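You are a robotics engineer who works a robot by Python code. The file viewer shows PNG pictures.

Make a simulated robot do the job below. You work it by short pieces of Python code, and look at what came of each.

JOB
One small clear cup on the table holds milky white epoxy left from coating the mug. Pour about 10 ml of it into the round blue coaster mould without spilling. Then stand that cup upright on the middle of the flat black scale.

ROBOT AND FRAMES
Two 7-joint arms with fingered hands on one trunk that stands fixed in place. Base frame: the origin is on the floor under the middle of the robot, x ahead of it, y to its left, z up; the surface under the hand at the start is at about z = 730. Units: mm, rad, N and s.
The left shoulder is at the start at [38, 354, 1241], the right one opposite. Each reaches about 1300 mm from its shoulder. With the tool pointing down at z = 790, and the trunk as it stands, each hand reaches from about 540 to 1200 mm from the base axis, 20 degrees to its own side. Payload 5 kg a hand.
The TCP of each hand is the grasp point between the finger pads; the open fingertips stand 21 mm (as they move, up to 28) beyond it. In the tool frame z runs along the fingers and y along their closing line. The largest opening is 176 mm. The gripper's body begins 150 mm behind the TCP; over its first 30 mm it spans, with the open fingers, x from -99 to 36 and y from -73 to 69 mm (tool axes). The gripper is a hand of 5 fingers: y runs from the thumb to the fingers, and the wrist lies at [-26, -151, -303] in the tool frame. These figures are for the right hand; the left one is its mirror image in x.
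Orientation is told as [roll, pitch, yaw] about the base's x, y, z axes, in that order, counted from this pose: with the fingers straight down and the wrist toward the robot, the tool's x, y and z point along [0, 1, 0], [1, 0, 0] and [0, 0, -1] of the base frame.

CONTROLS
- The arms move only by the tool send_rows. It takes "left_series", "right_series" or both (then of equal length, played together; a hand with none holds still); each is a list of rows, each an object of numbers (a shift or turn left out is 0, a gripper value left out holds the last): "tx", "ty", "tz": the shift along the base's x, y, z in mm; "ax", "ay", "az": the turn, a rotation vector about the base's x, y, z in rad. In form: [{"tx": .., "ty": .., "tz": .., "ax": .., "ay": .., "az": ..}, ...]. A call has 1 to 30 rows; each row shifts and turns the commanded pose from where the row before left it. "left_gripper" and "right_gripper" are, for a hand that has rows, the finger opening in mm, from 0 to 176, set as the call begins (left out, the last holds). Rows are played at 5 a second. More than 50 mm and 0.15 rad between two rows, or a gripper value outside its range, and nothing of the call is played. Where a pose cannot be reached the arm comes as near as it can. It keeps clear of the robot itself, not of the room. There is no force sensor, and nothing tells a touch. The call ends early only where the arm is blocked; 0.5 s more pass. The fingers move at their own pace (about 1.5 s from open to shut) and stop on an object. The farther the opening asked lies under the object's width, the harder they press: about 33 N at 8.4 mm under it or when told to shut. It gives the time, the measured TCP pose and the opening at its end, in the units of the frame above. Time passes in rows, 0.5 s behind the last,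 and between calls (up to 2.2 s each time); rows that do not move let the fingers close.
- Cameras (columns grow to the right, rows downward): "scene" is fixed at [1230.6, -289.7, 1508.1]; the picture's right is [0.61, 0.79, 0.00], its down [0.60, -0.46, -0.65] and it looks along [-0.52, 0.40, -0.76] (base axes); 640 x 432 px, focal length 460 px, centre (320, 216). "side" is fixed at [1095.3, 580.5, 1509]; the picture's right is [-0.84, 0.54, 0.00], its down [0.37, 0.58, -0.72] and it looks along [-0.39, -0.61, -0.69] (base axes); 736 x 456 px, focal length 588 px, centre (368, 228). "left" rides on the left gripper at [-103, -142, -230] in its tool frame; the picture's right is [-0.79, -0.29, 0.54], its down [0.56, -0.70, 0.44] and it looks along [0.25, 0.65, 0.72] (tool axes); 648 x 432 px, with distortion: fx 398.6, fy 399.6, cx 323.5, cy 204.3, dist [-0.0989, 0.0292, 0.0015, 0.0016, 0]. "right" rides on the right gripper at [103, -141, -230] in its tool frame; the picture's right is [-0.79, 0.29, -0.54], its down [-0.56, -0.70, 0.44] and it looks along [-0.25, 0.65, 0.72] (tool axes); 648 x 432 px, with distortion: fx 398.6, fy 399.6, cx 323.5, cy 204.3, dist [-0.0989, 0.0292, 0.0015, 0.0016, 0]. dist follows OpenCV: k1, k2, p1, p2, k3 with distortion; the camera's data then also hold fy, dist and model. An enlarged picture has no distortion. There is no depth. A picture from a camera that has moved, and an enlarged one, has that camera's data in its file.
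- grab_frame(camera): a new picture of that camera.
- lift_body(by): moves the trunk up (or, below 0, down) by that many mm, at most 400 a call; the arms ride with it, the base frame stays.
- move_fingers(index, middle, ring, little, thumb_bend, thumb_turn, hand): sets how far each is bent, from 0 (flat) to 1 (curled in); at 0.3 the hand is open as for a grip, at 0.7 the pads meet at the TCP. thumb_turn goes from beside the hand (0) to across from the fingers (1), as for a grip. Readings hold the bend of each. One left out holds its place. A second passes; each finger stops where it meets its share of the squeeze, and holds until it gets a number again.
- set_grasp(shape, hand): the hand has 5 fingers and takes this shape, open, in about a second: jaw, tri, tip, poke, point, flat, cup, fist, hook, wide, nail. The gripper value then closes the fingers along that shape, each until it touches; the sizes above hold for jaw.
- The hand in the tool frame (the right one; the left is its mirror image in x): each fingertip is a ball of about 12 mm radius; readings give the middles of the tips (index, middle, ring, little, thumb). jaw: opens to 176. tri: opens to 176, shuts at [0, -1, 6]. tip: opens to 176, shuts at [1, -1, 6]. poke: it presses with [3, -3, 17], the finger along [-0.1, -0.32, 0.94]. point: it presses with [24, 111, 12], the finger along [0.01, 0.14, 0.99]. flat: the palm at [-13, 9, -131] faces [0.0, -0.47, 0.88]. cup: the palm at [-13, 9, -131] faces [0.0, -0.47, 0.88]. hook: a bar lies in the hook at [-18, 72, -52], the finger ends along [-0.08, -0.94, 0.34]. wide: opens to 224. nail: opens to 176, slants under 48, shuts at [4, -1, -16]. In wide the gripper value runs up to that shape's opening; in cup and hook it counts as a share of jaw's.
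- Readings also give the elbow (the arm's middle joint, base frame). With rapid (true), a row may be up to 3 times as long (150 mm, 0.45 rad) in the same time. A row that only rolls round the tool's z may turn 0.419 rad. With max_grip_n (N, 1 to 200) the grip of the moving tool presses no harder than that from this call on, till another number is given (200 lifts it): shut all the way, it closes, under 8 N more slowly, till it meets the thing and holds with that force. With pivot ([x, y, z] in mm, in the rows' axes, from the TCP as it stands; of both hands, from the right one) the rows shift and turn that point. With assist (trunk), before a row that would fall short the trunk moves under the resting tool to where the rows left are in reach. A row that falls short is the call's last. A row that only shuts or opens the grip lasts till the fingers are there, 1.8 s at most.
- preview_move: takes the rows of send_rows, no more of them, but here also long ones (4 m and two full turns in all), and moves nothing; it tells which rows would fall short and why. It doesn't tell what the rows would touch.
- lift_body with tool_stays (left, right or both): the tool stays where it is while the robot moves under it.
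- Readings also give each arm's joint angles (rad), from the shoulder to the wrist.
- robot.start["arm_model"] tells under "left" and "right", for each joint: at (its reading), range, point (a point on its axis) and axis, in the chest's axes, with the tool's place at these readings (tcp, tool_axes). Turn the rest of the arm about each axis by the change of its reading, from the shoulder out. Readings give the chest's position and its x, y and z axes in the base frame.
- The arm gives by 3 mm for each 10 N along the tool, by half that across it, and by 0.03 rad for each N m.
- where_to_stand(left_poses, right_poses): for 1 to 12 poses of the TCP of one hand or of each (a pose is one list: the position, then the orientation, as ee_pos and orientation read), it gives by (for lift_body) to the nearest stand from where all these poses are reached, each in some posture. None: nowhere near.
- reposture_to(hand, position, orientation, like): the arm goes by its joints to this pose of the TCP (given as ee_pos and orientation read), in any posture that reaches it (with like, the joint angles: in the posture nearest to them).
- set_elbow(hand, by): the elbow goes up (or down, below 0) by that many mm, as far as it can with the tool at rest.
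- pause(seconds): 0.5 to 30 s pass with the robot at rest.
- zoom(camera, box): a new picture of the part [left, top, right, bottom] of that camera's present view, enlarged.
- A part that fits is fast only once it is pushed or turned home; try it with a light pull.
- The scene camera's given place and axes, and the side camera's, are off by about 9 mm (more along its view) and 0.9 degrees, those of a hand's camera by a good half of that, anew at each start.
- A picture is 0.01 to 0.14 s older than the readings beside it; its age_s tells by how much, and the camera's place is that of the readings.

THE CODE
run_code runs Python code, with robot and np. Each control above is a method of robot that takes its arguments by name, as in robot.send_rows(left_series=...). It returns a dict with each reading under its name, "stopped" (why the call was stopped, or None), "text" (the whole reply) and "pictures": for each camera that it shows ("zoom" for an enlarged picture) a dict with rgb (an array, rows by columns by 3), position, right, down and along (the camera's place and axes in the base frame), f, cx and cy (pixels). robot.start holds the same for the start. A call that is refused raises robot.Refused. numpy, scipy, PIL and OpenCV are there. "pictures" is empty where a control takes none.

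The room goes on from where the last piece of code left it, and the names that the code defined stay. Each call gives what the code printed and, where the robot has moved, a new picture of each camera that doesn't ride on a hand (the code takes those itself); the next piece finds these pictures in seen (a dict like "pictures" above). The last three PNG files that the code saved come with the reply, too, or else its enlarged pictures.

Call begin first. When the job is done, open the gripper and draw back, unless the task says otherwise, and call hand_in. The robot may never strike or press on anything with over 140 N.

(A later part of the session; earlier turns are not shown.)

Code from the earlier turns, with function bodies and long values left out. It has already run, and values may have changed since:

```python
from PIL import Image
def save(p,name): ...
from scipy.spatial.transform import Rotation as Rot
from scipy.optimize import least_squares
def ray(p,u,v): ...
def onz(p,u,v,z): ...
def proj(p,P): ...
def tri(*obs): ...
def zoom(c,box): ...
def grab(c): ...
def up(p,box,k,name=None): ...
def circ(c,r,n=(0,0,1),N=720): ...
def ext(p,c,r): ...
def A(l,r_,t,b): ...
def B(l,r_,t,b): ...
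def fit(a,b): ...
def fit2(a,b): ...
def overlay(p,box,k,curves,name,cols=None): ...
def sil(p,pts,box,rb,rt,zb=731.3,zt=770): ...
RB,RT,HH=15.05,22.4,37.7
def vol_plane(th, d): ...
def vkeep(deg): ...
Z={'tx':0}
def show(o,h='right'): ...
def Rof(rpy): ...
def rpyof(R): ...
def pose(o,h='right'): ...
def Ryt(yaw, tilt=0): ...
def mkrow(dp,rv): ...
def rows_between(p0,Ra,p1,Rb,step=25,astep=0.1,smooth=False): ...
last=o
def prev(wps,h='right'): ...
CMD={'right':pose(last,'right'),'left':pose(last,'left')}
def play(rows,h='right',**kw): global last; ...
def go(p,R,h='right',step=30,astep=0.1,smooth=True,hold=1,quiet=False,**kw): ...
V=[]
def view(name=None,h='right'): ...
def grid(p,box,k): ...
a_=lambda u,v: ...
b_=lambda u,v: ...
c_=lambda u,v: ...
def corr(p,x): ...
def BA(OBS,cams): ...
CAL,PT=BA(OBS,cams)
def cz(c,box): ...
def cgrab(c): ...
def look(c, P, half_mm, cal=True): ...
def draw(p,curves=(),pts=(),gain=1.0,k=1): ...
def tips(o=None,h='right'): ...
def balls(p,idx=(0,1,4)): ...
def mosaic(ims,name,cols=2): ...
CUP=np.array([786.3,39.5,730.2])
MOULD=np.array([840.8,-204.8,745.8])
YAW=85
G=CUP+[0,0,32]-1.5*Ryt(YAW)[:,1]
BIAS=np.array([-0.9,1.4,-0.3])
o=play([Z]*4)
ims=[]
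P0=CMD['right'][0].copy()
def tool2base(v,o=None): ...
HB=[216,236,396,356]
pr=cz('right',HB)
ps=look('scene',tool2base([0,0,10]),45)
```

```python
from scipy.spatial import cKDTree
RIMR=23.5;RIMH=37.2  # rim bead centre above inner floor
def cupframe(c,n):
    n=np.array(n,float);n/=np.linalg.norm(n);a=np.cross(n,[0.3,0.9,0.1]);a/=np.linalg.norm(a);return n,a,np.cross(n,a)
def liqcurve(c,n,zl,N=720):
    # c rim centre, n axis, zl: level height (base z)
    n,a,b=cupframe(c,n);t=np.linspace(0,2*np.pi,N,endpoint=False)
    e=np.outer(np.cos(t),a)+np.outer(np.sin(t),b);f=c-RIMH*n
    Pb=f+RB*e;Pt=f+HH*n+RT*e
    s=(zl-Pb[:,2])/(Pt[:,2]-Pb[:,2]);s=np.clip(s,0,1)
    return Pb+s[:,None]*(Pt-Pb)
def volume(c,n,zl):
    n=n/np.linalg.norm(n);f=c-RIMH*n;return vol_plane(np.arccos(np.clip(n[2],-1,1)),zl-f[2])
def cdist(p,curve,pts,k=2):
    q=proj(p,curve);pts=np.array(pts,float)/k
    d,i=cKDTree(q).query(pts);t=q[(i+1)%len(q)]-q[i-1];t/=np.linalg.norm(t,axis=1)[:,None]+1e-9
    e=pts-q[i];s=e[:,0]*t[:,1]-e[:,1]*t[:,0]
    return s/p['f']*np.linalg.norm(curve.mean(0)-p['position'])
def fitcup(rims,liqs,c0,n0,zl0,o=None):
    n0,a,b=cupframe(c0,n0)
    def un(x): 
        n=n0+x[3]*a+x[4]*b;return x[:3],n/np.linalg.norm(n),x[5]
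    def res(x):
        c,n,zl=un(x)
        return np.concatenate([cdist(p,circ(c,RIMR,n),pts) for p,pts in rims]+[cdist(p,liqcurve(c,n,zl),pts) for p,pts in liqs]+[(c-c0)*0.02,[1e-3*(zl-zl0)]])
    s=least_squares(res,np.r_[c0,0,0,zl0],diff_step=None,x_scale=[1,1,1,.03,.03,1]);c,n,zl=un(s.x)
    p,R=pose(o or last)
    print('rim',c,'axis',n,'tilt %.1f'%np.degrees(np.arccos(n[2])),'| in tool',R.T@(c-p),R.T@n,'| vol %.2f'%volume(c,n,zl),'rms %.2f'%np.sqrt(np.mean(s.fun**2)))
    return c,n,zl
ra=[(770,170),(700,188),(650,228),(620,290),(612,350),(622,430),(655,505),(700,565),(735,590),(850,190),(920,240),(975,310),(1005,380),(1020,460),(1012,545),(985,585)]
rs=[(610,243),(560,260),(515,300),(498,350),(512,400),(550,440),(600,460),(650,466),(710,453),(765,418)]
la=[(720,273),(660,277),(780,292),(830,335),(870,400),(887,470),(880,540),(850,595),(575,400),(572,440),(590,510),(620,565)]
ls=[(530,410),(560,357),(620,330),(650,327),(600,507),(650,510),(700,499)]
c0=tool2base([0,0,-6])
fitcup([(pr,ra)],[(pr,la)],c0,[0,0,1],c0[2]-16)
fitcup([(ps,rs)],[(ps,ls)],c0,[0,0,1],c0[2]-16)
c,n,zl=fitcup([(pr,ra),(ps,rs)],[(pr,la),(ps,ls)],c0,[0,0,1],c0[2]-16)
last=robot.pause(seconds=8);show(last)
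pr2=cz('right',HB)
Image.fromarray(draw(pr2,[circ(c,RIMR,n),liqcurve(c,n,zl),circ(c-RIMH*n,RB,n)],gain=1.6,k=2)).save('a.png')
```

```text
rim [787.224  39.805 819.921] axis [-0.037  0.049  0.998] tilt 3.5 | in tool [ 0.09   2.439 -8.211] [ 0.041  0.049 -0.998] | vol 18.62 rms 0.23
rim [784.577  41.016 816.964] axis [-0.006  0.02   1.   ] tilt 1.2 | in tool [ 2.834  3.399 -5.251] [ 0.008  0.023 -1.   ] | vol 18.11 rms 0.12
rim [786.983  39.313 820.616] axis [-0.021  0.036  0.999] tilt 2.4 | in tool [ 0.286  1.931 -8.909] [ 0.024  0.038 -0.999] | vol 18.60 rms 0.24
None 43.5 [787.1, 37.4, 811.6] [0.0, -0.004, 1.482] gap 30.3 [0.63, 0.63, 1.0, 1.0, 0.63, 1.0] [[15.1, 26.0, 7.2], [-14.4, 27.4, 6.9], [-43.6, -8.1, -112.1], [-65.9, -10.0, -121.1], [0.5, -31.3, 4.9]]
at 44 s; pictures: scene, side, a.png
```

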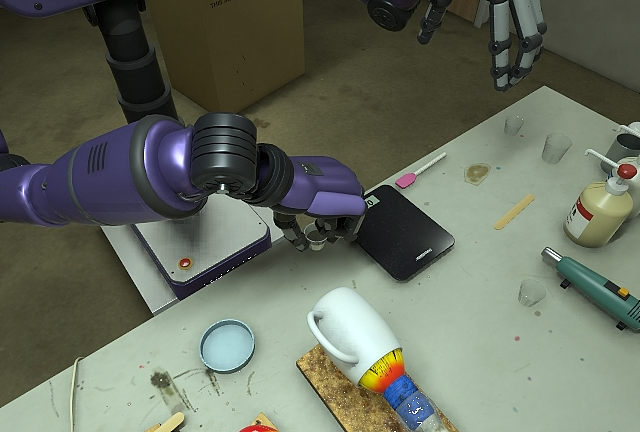

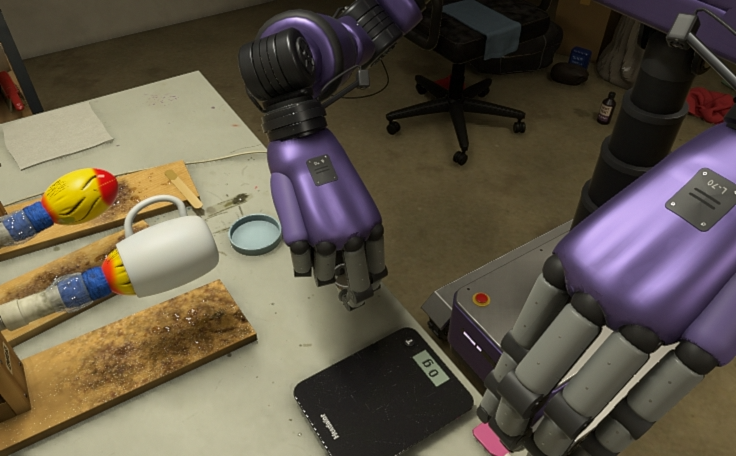

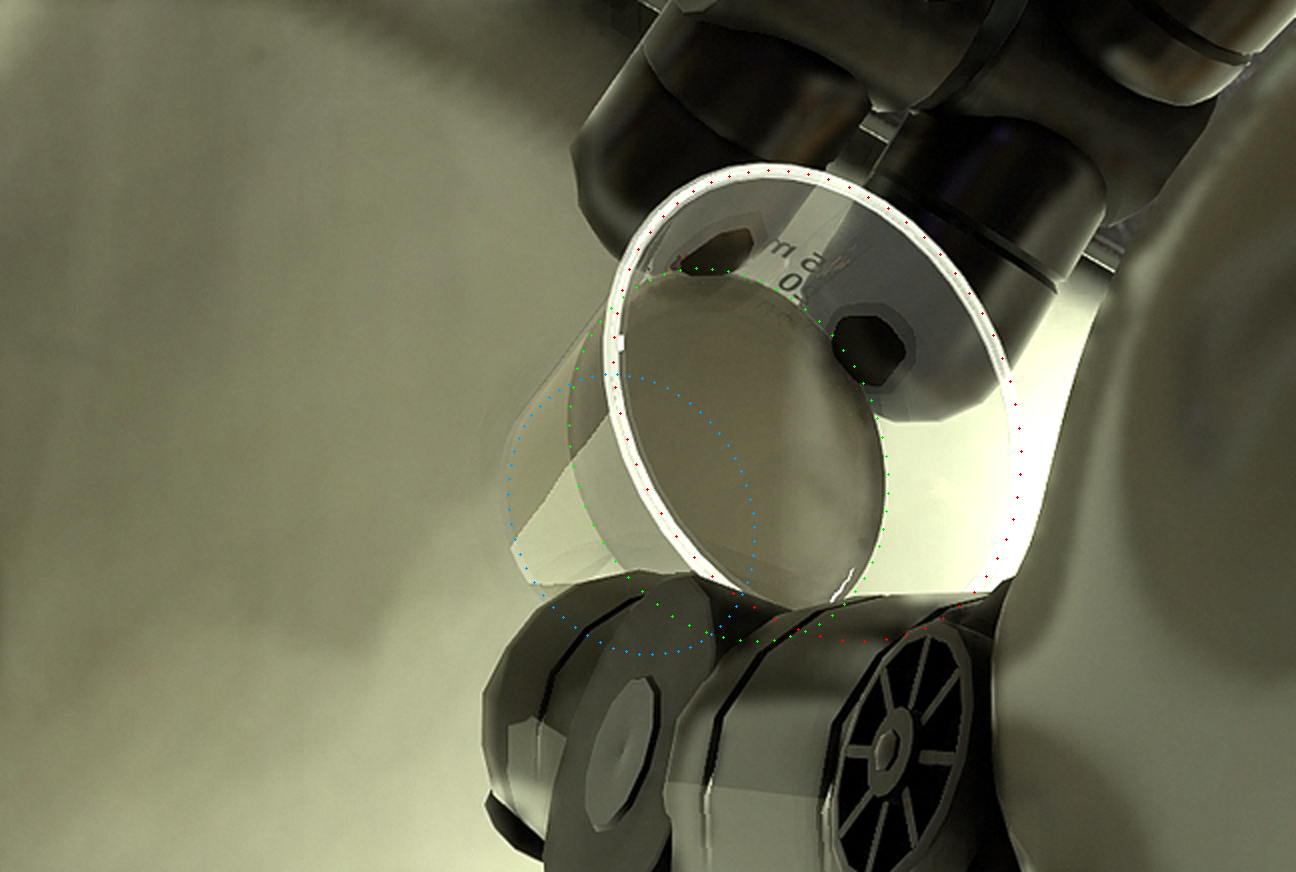

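```python
CT=np.array([0.3,1.9,-8.3]);NT=np.array([0.024,0.038,-0.999])
LT=CT+np.array([23.5,0,0.56])
PD=Ryt(YAW)[:,0]
LIPXY=MOULD[:2]+10*PD[:2]
BIAS=np.array([-0.5,1.5,-0.3])
def pourpose(th):
    R=Ryt(YAW,th);z=np.interp(th,[0,25,40,55,70],[796,788,779,773,770])
    return np.r_[LIPXY,z]-R@LT-BIAS,R
go([787,-200,815],Ryt(YAW),step=16,hold=1)
p,R=pourpose(25);go(p,R,step=8,astep=0.05,hold=4);show(last)
def cupnow():
    p,R=pose(last);return p+R@CT,R@NT
def snap(name='a.png'):
    c,n=cupnow();lip=tool2base(LT)
    pr=cz('right',[150,215,420,395]);ps=look('scene',MOULD+[0,0,20],65);pd=look('side',MOULD+[0,0,20],65)
    mosaic([draw(pr,gain=1.4),draw(ps,gain=1.2),draw(pd,gain=1.2)],name)
    print('lip',lip,'cup tilt',np.degrees(np.arccos(n[2])))
    return pr,ps,pd
snap();print(last['right_joint angles'],last['right_elbow'])
```

```text
t 48.8 pos [ 786.  -200.1  813.6] err [-1.  -0.1 -1.4] rot err deg [ 0.119  0.047 -0.088] gap 29.2
t 52.4 pos [ 854.3 -208.3  790.5] err [-1.619  1.186 -0.843] rot err deg [ 0.136  0.237 -0.259] gap 30.0
None 52.4 [854.3, -208.3, 790.5] [-0.432, -0.002, 1.479] gap 30.0 [0.63, 0.63, 1.0, 1.0, 0.63, 1.0] [[15.8, 25.9, 6.7], [-14.4, 27.4, 6.9], [-43.6, -8.1, -112.1], [-65.9, -10.0, -121.1], [0.0, -30.0, 5.3]]
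lip [ 829.725 -204.124  787.568] cup tilt 26.201377271499755
[0.801, 0.525, -0.623, 1.663, 1.086, -1.23, -0.99] [356.4, -585.3, 932.9]
at 53 s; pictures: scene, side, a.png
```

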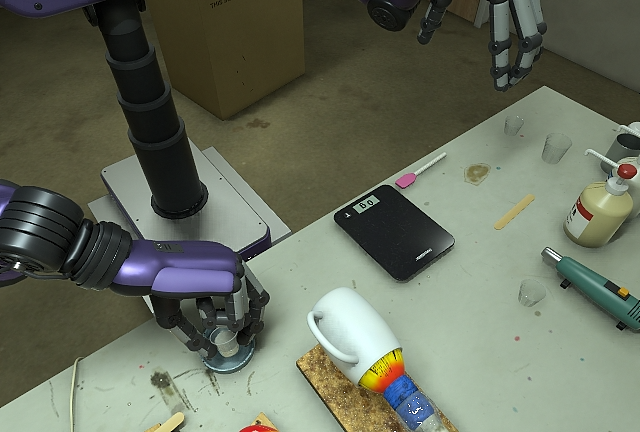

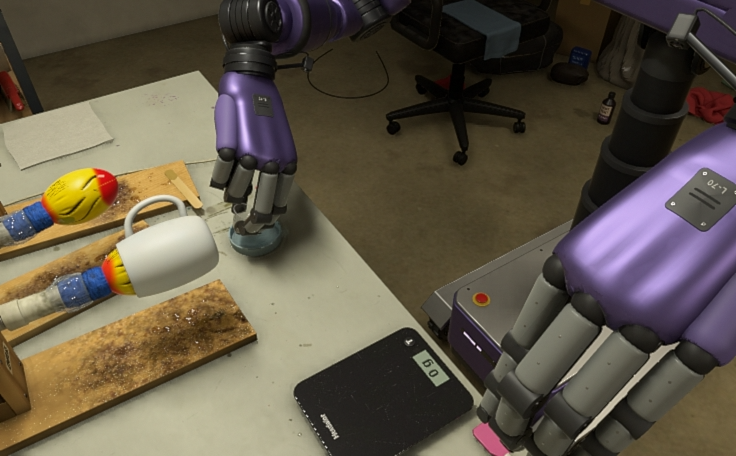

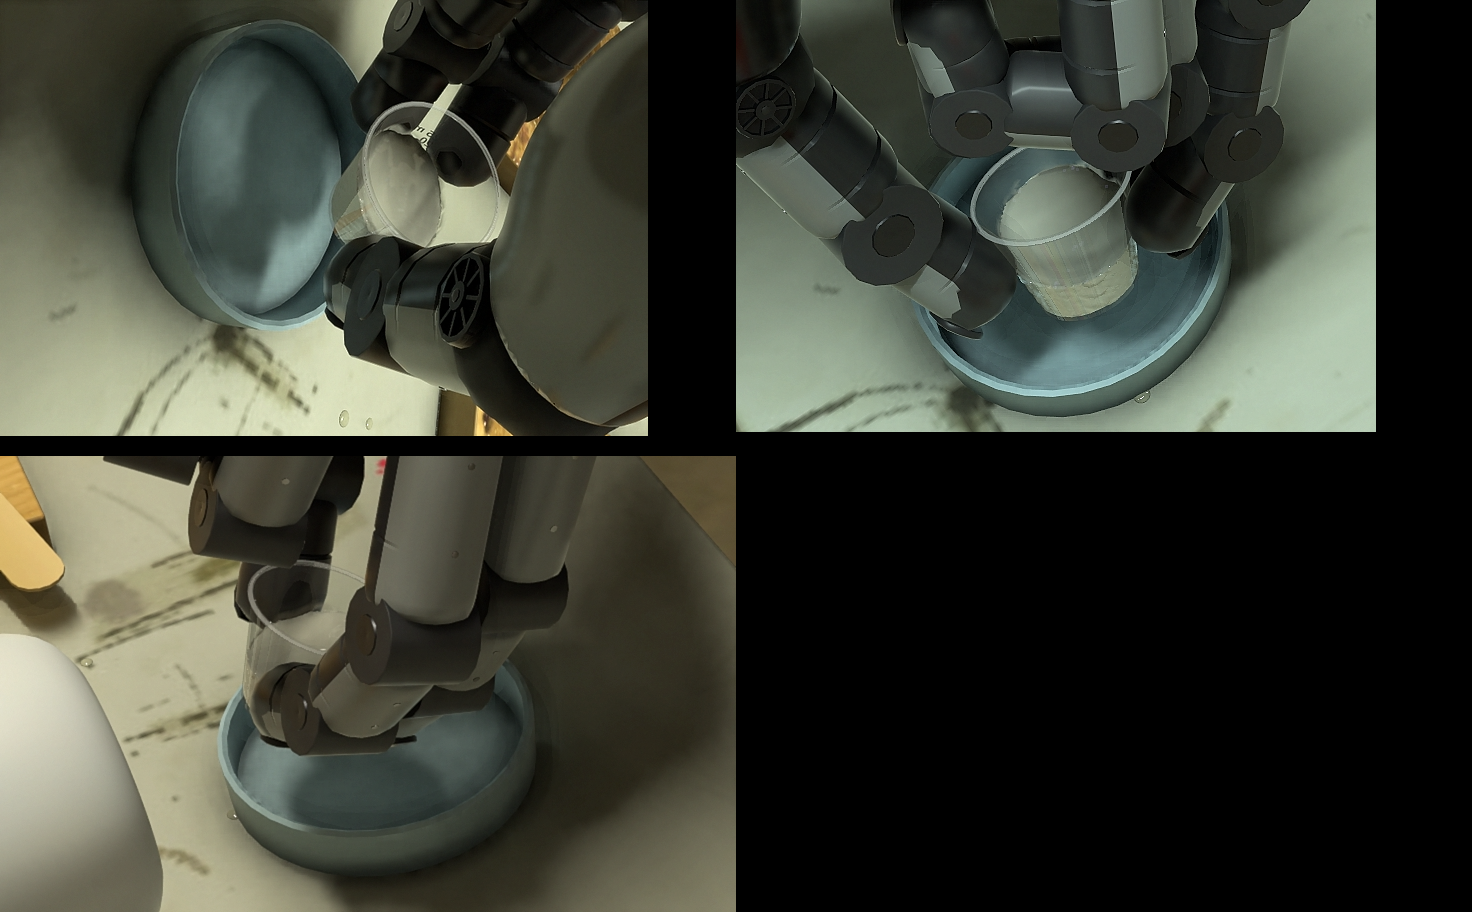

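```python
def tilt_to(th0,th1,dps=3,hold=2):
    global CMD
    n=max(1,int(np.ceil(abs(th1-th0)/dps*5)));rows=[];p,R=CMD['right']
    for th in np.linspace(th0,th1,n+1)[1:]:
        q,Q=pourpose(th);rows.append(mkrow(q-p,Rot.from_matrix(Q@R.T).as_rotvec()));p,R=q,Q
    o=play(rows+[Z]*hold);CMD['right']=(p,R);return o
def snap(name='a.png',ov=True):
    c,n=cupnow();lip=tool2base(LT)
    pr=cz('right',[196,226,391,356]);ps=look('scene',MOULD+[0,0,20],55);pd=look('side',MOULD+[0,0,20],55)
    Image.fromarray(draw(pr,[circ(c,RIMR,n)] if ov else [],gain=1.4,k=2)).save(name)
    mosaic([draw(ps,gain=1.2),draw(pd,gain=1.2)],'b.png')
    print('t',last['time_s'],'lip',lip,'cup tilt %.1f'%np.degrees(np.arccos(n[2])),'gap',last['right_finger_gap'])
    return pr,ps,pd
tilt_to(25,36,dps=3,hold=8);TH=36
q=snap()
```

```text
t 59.5 lip [ 828.641 -203.287  781.73 ] cup tilt 37.3 gap 28.8
at 60 s; pictures: scene, side, a.png, b.png
```

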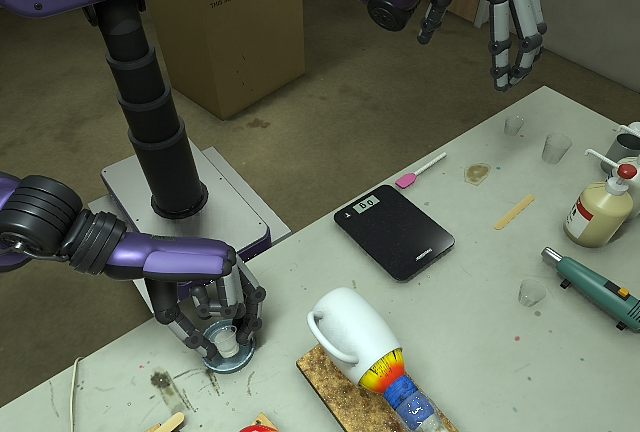

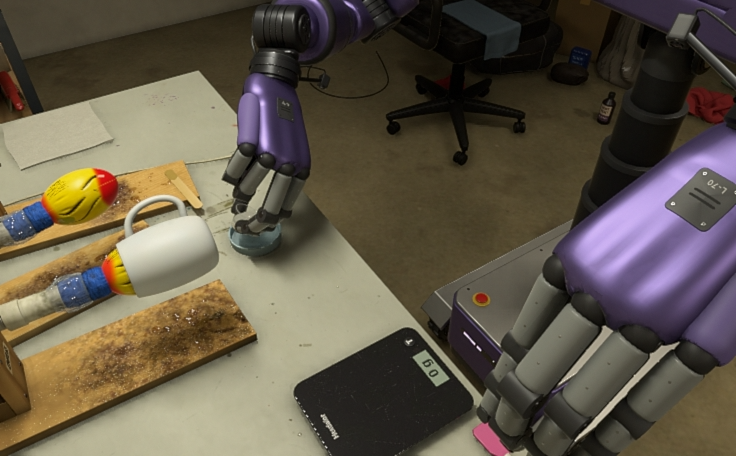

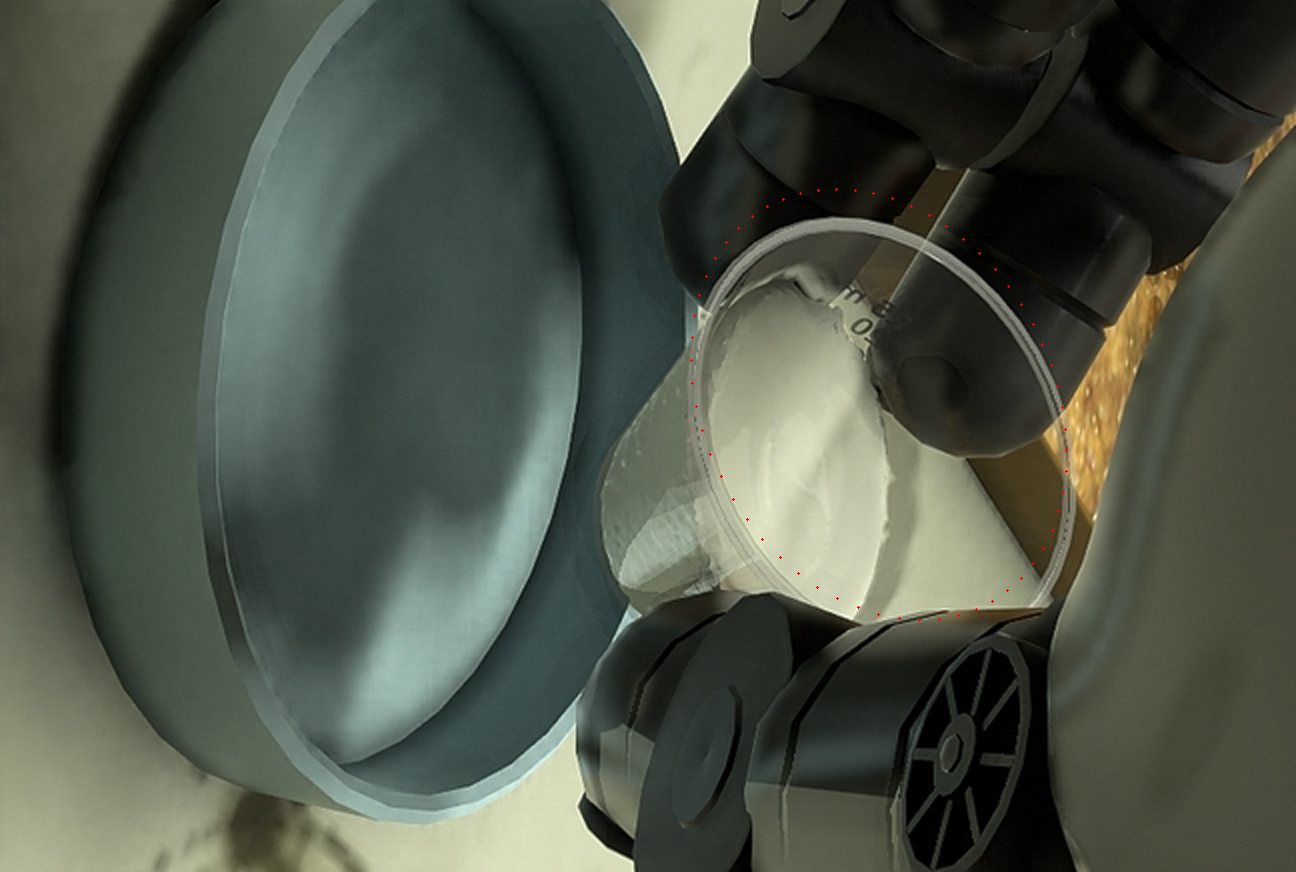

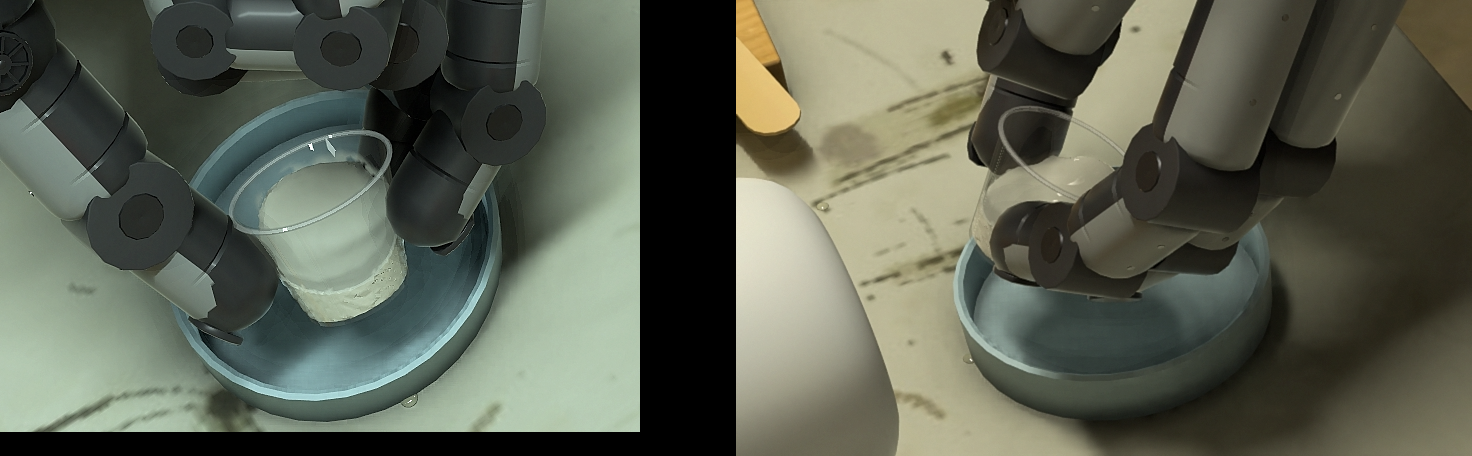

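```python
def fitrim(rims,o=None):
    c0,n0=cupnow();n0,a,b=cupframe(c0,n0)
    def un(x):
        n=n0+x[3]*a+x[4]*b;return x[:3],n/np.linalg.norm(n)
    def res(x):
        c,n=un(x);return np.concatenate([cdist(p,circ(c,RIMR,n),pts,k) for p,pts,k in rims]+[(c-c0)*0.02])
    s=least_squares(res,np.r_[c0,0,0],x_scale=[1,1,1,.03,.03]);c,n=un(s.x);p,R=pose(o or last)
    print('rim',c,'axis',n,'tilt %.1f'%np.degrees(np.arccos(n[2])),'| in tool',R.T@(c-p),R.T@n,'rms %.2f'%np.sqrt(np.mean(s.fun**2)))
    return R.T@(c-p),R.T@n
r1=(q[0],[(850,223),(790,233),(735,270),(703,330),(695,390),(705,470),(735,540),(770,590),(920,243),(990,295),(1040,365),(1066,440),(1071,510),(1060,570),(1045,600)],2)
r2=(q[1],[(232,215),(245,190),(280,160),(320,138),(360,131),(385,140),(389,158),(370,185),(330,212),(290,228),(255,234)],1)
r3=(q[2],[(u-736,v) for u,v in [(1000,125),(1010,110),(1035,107),(1080,120),(1120,148),(1005,145),(1030,175),(1070,200)]],1)
fitrim([r1]);fitrim([r2]);fitrim([r3]);ct,nt=fitrim([r1,r2,r3]);show(last)
last=robot.pause(seconds=6);show(last)
CT,NT=ct,nt
q=snap()
```

```text
rim [ 845.129 -210.692  798.826] axis [-0.58   0.096  0.809] tilt 36.0 | in tool [ -0.061  -3.997 -11.593] [ 0.001  0.045 -0.999] rms 0.06
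rim [ 842.325 -204.546  788.322] axis [-0.592  0.055  0.804] tilt 36.5 | in tool [ 8.802  1.866 -5.031] [ 0.011  0.003 -1.   ] rms 0.24
rim [ 846.808 -203.238  797.927] axis [-0.576  0.109  0.81 ] tilt 35.9 | in tool [ -0.35    3.576 -10.265] [-0.002  0.058 -0.998] rms 0.07
rim [ 847.309 -207.393  796.988] axis [-0.599  0.081  0.797] tilt 37.2 | in tool [-0.505 -0.519 -8.999] [ 0.022  0.028 -0.999] rms 1.10
None 59.5 [852.2, -207.3, 789.4] [-0.626, -0.001, 1.482] gap 28.8 [0.64, 0.64, 1.0, 1.0, 0.63, 1.0] [[15.8, 25.9, 6.7], [-15.2, 25.8, 7.0], [-43.6, -8.1, -112.1], [-65.9, -10.0, -121.1], [0.1, -30.3, 4.7]]
None 66.3 [852.2, -207.3, 789.4] [-0.626, -0.001, 1.482] gap 28.8 [0.64, 0.64, 1.0, 1.0, 0.63, 1.0] [[15.8, 25.9, 6.7], [-15.2, 25.8, 7.0], [-43.6, -8.1, -112.1], [-65.9, -10.0, -121.1], [0.1, -30.3, 4.7]]
t 66.3 lip [ 828.641 -203.287  781.73 ] cup tilt 37.2 gap 28.8
at 66 s; pictures: scene, side, a.png, b.png
```

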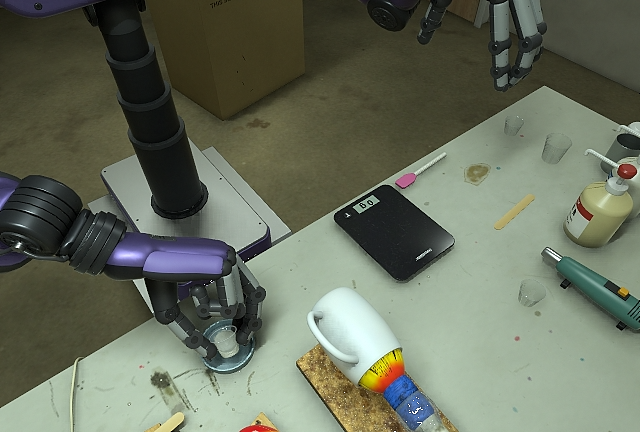

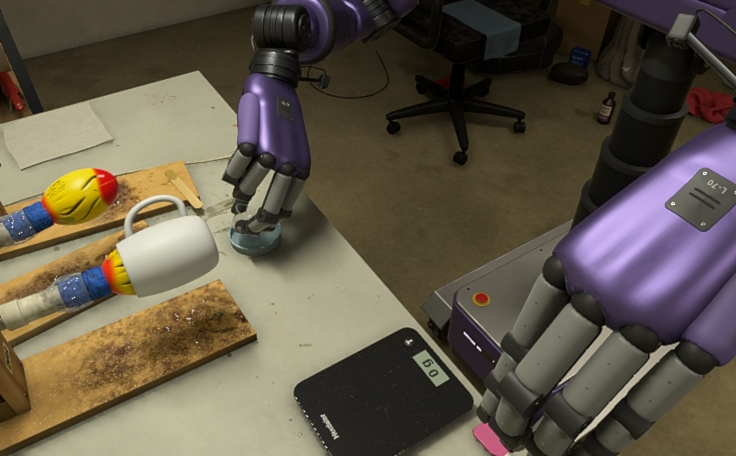

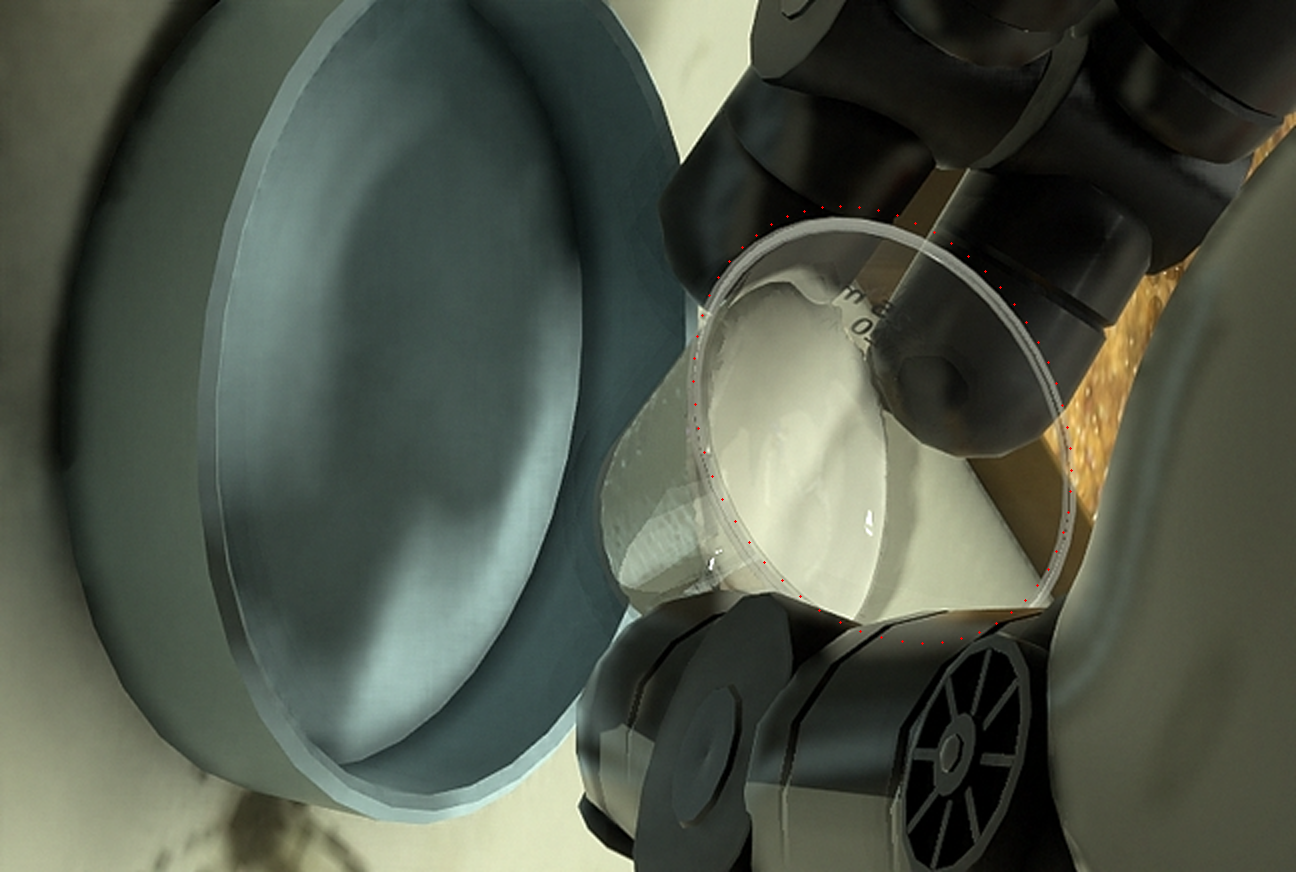

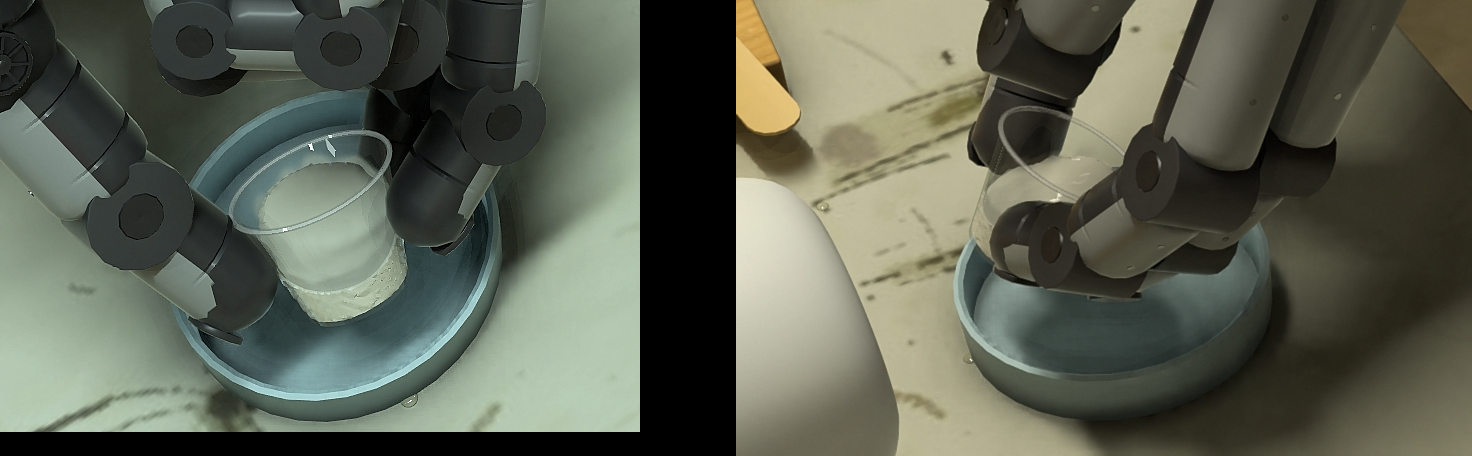

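```python
def camintool(p,P):
    t,R=P;return R.T@(p['position']-t),R.T@p['along'],R.T@p['right'],p['f'],p['cx'],p['cy'],p['rgb'].shape
for p,P in V: print(camintool(corr(p,CAL['right']),P))
print(camintool(pr2,(np.array([787.1,37.4,811.6]),Rof([0,-0.004,1.482]))))
print(camintool(q[0],pose(last)))
pr3=cz('right',HB);print(camintool(pr3,pose(last)))
mosaic([draw(pr2,gain=1.4),draw(pr3,gain=1.4),(draw(pr2,gain=1.4)//2+draw(pr3,gain=1.4)//2)],'a.png')
```

```text
(array([ 107.003, -134.34 , -228.35 ]), array([-0.254,  0.648,  0.718]), array([-0.792,  0.287, -0.539]), 398.6, 323.5, 204.3, (432, 648, 3))
(array([ 105.528, -134.234, -227.204]), array([-0.253,  0.65 ,  0.717]), array([-0.792,  0.287, -0.539]), 398.6, 323.5, 204.3, (432, 648, 3))
(array([ 104.806, -135.91 , -228.447]), array([-0.255,  0.647,  0.718]), array([-0.792,  0.286, -0.539]), 398.6, 323.5, 204.3, (432, 648, 3))
(array([ 107.012, -134.9  , -228.857]), array([-0.255,  0.65 ,  0.716]), array([-0.791,  0.286, -0.541]), 1408.4, 388.2, -110.6, (436, 648, 3))
(array([ 104.396, -137.009, -227.139]), array([-0.255,  0.649,  0.717]), array([-0.79 ,  0.287, -0.541]), 1297.0, 425.2, -69.0, (436, 648, 3))
(array([ 104.396, -137.009, -227.139]), array([-0.255,  0.649,  0.717]), array([-0.79 ,  0.287, -0.541]), 1408.4, 388.2, -110.6, (436, 648, 3))
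at 66 s; pictures: a.png
```

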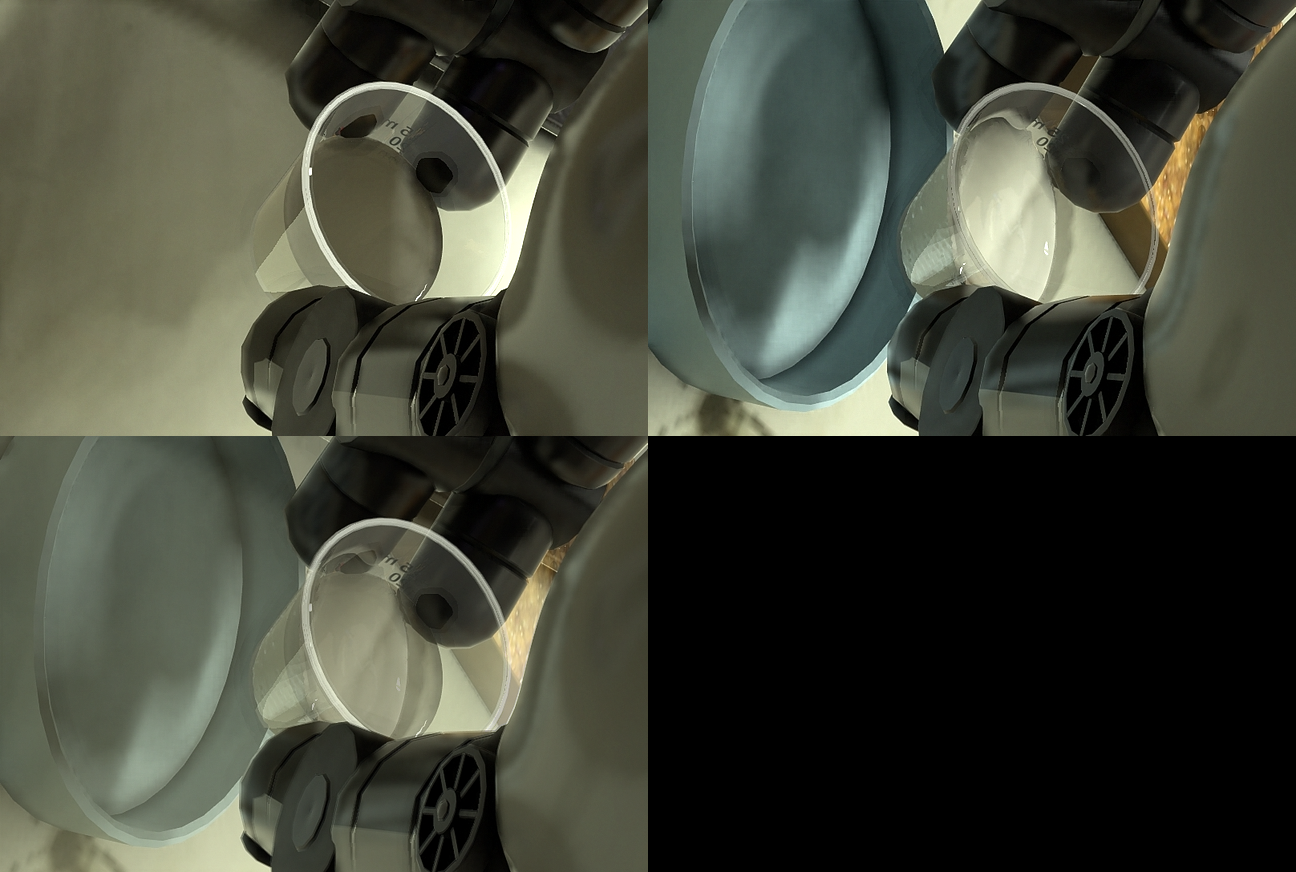

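```python
CT=np.array([0.3,1.9,-8.3]);NT=np.array([0.012,0.04,-0.999])
def snap(name='a.png'):
    c,n=cupnow();lip=tool2base(LT)
    pr=cz('right',[196,226,391,356]);ps=look('scene',MOULD+[0,0,15],55);pd=look('side',MOULD+[0,0,15],55)
    Image.fromarray(draw(pr,gain=1.4,k=2)).save(name)
    mosaic([draw(ps,gain=1.2),draw(pd,gain=1.2)],'b.png')
    print('t',last['time_s'],'lip',lip,'cup tilt %.1f'%np.degrees(np.arccos(n[2])),'gap',last['right_finger_gap'])
    return pr,ps,pd
tilt_to(TH,45,dps=2.5,hold=8);TH=45
q=snap()
```

```text
t 71.6 lip [ 830.106 -204.189  777.225] cup tilt 46.1 gap 28.8
at 72 s; pictures: scene, side, a.png, b.png
```

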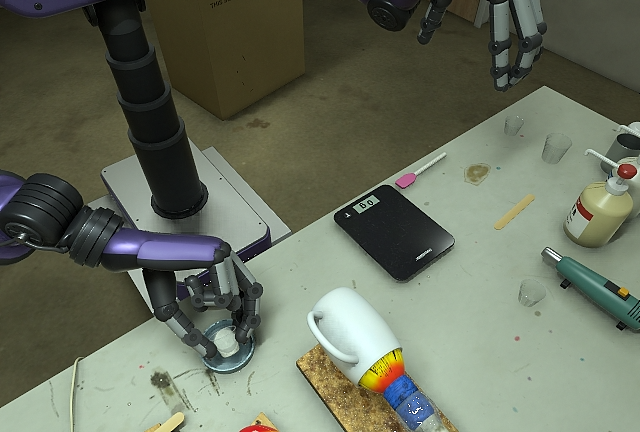

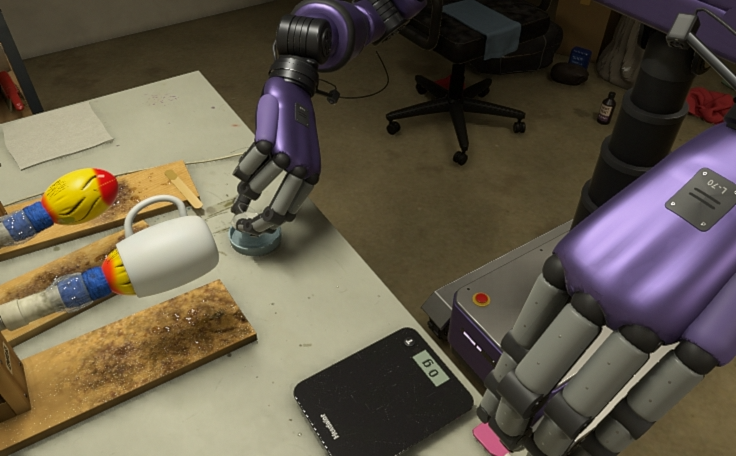

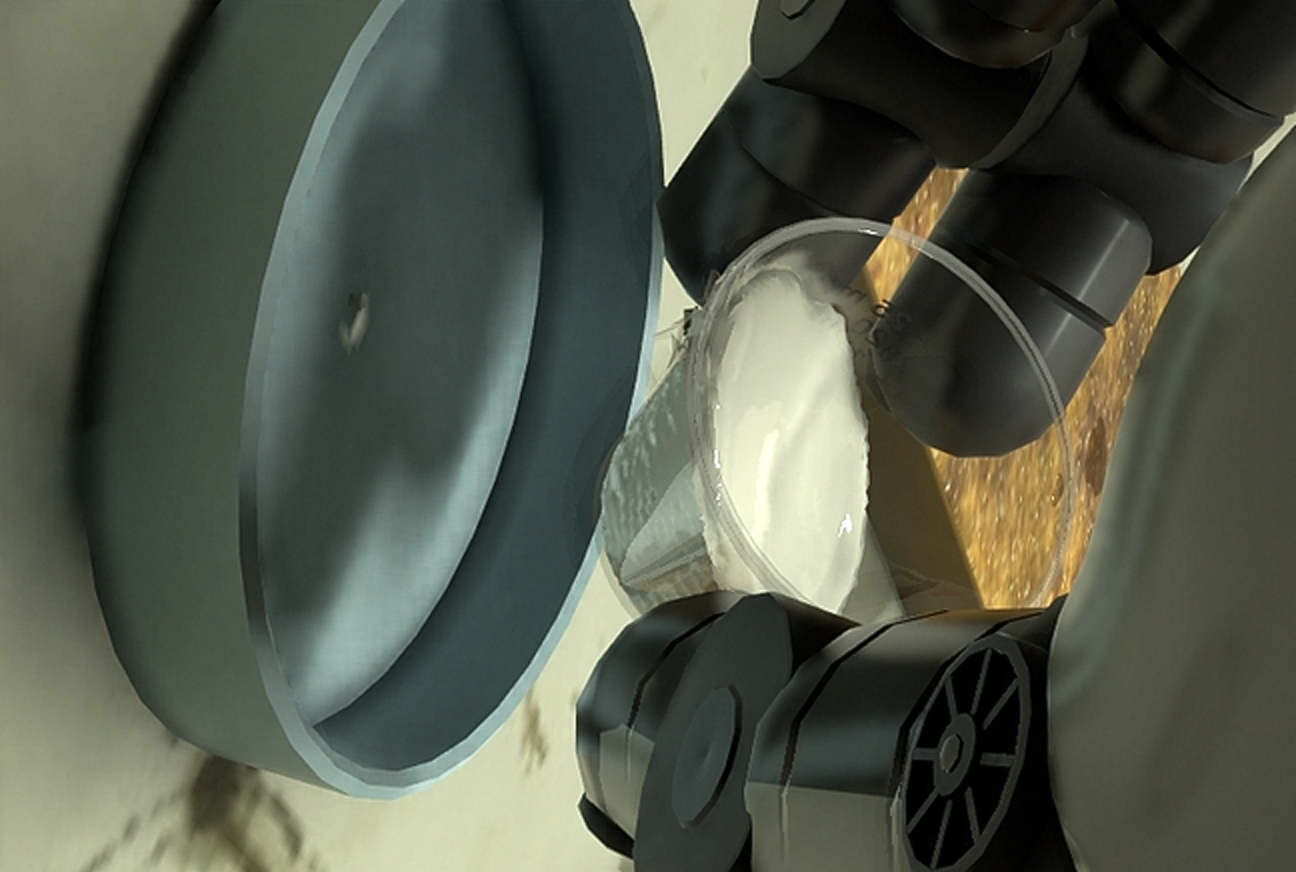

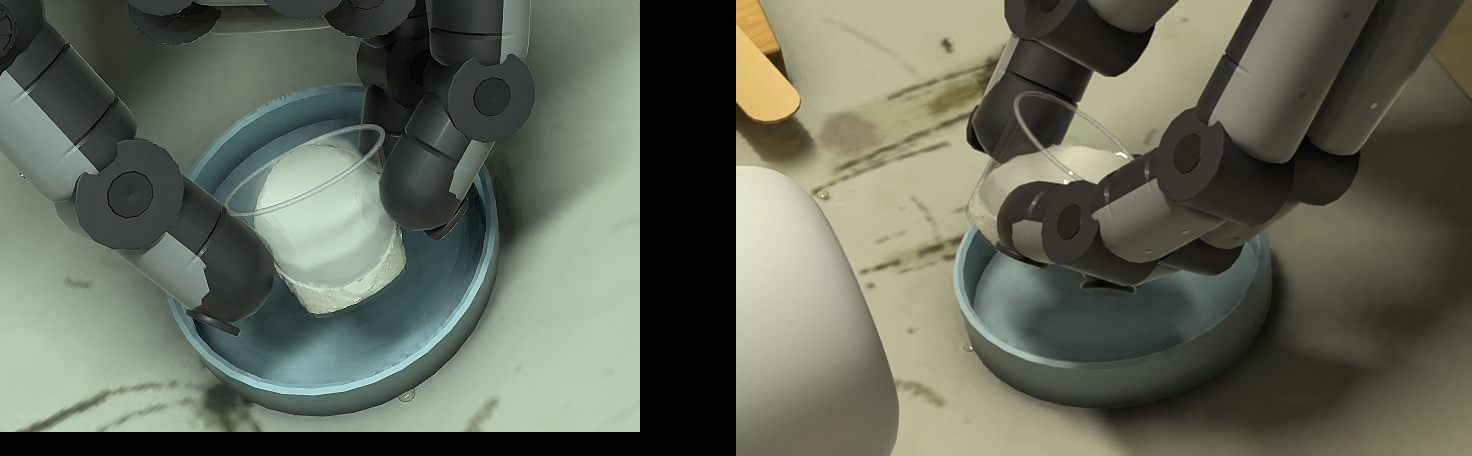

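```python
print('drop',onz(q[0],355/2,320/2,732),MOULD)
tilt_to(TH,52,dps=2.5,hold=2);TH=52
seq=[]
for i in range(4):
    seq.append(draw(cz('right',[196,226,391,356]),gain=1.4));print(last['time_s'])
    last=robot.pause(seconds=1.5)
q=snap();mosaic(seq,'c.png')
```

```text
drop [ 841.222 -205.079  732.   ] [ 840.8 -204.8  745.8]
76.1
77.8
79.5
81.2
t 82.7 lip [ 828.803 -205.018  775.117] cup tilt 52.7 gap 28.8
at 83 s; pictures: scene, side, a.png, b.png, c.png
```

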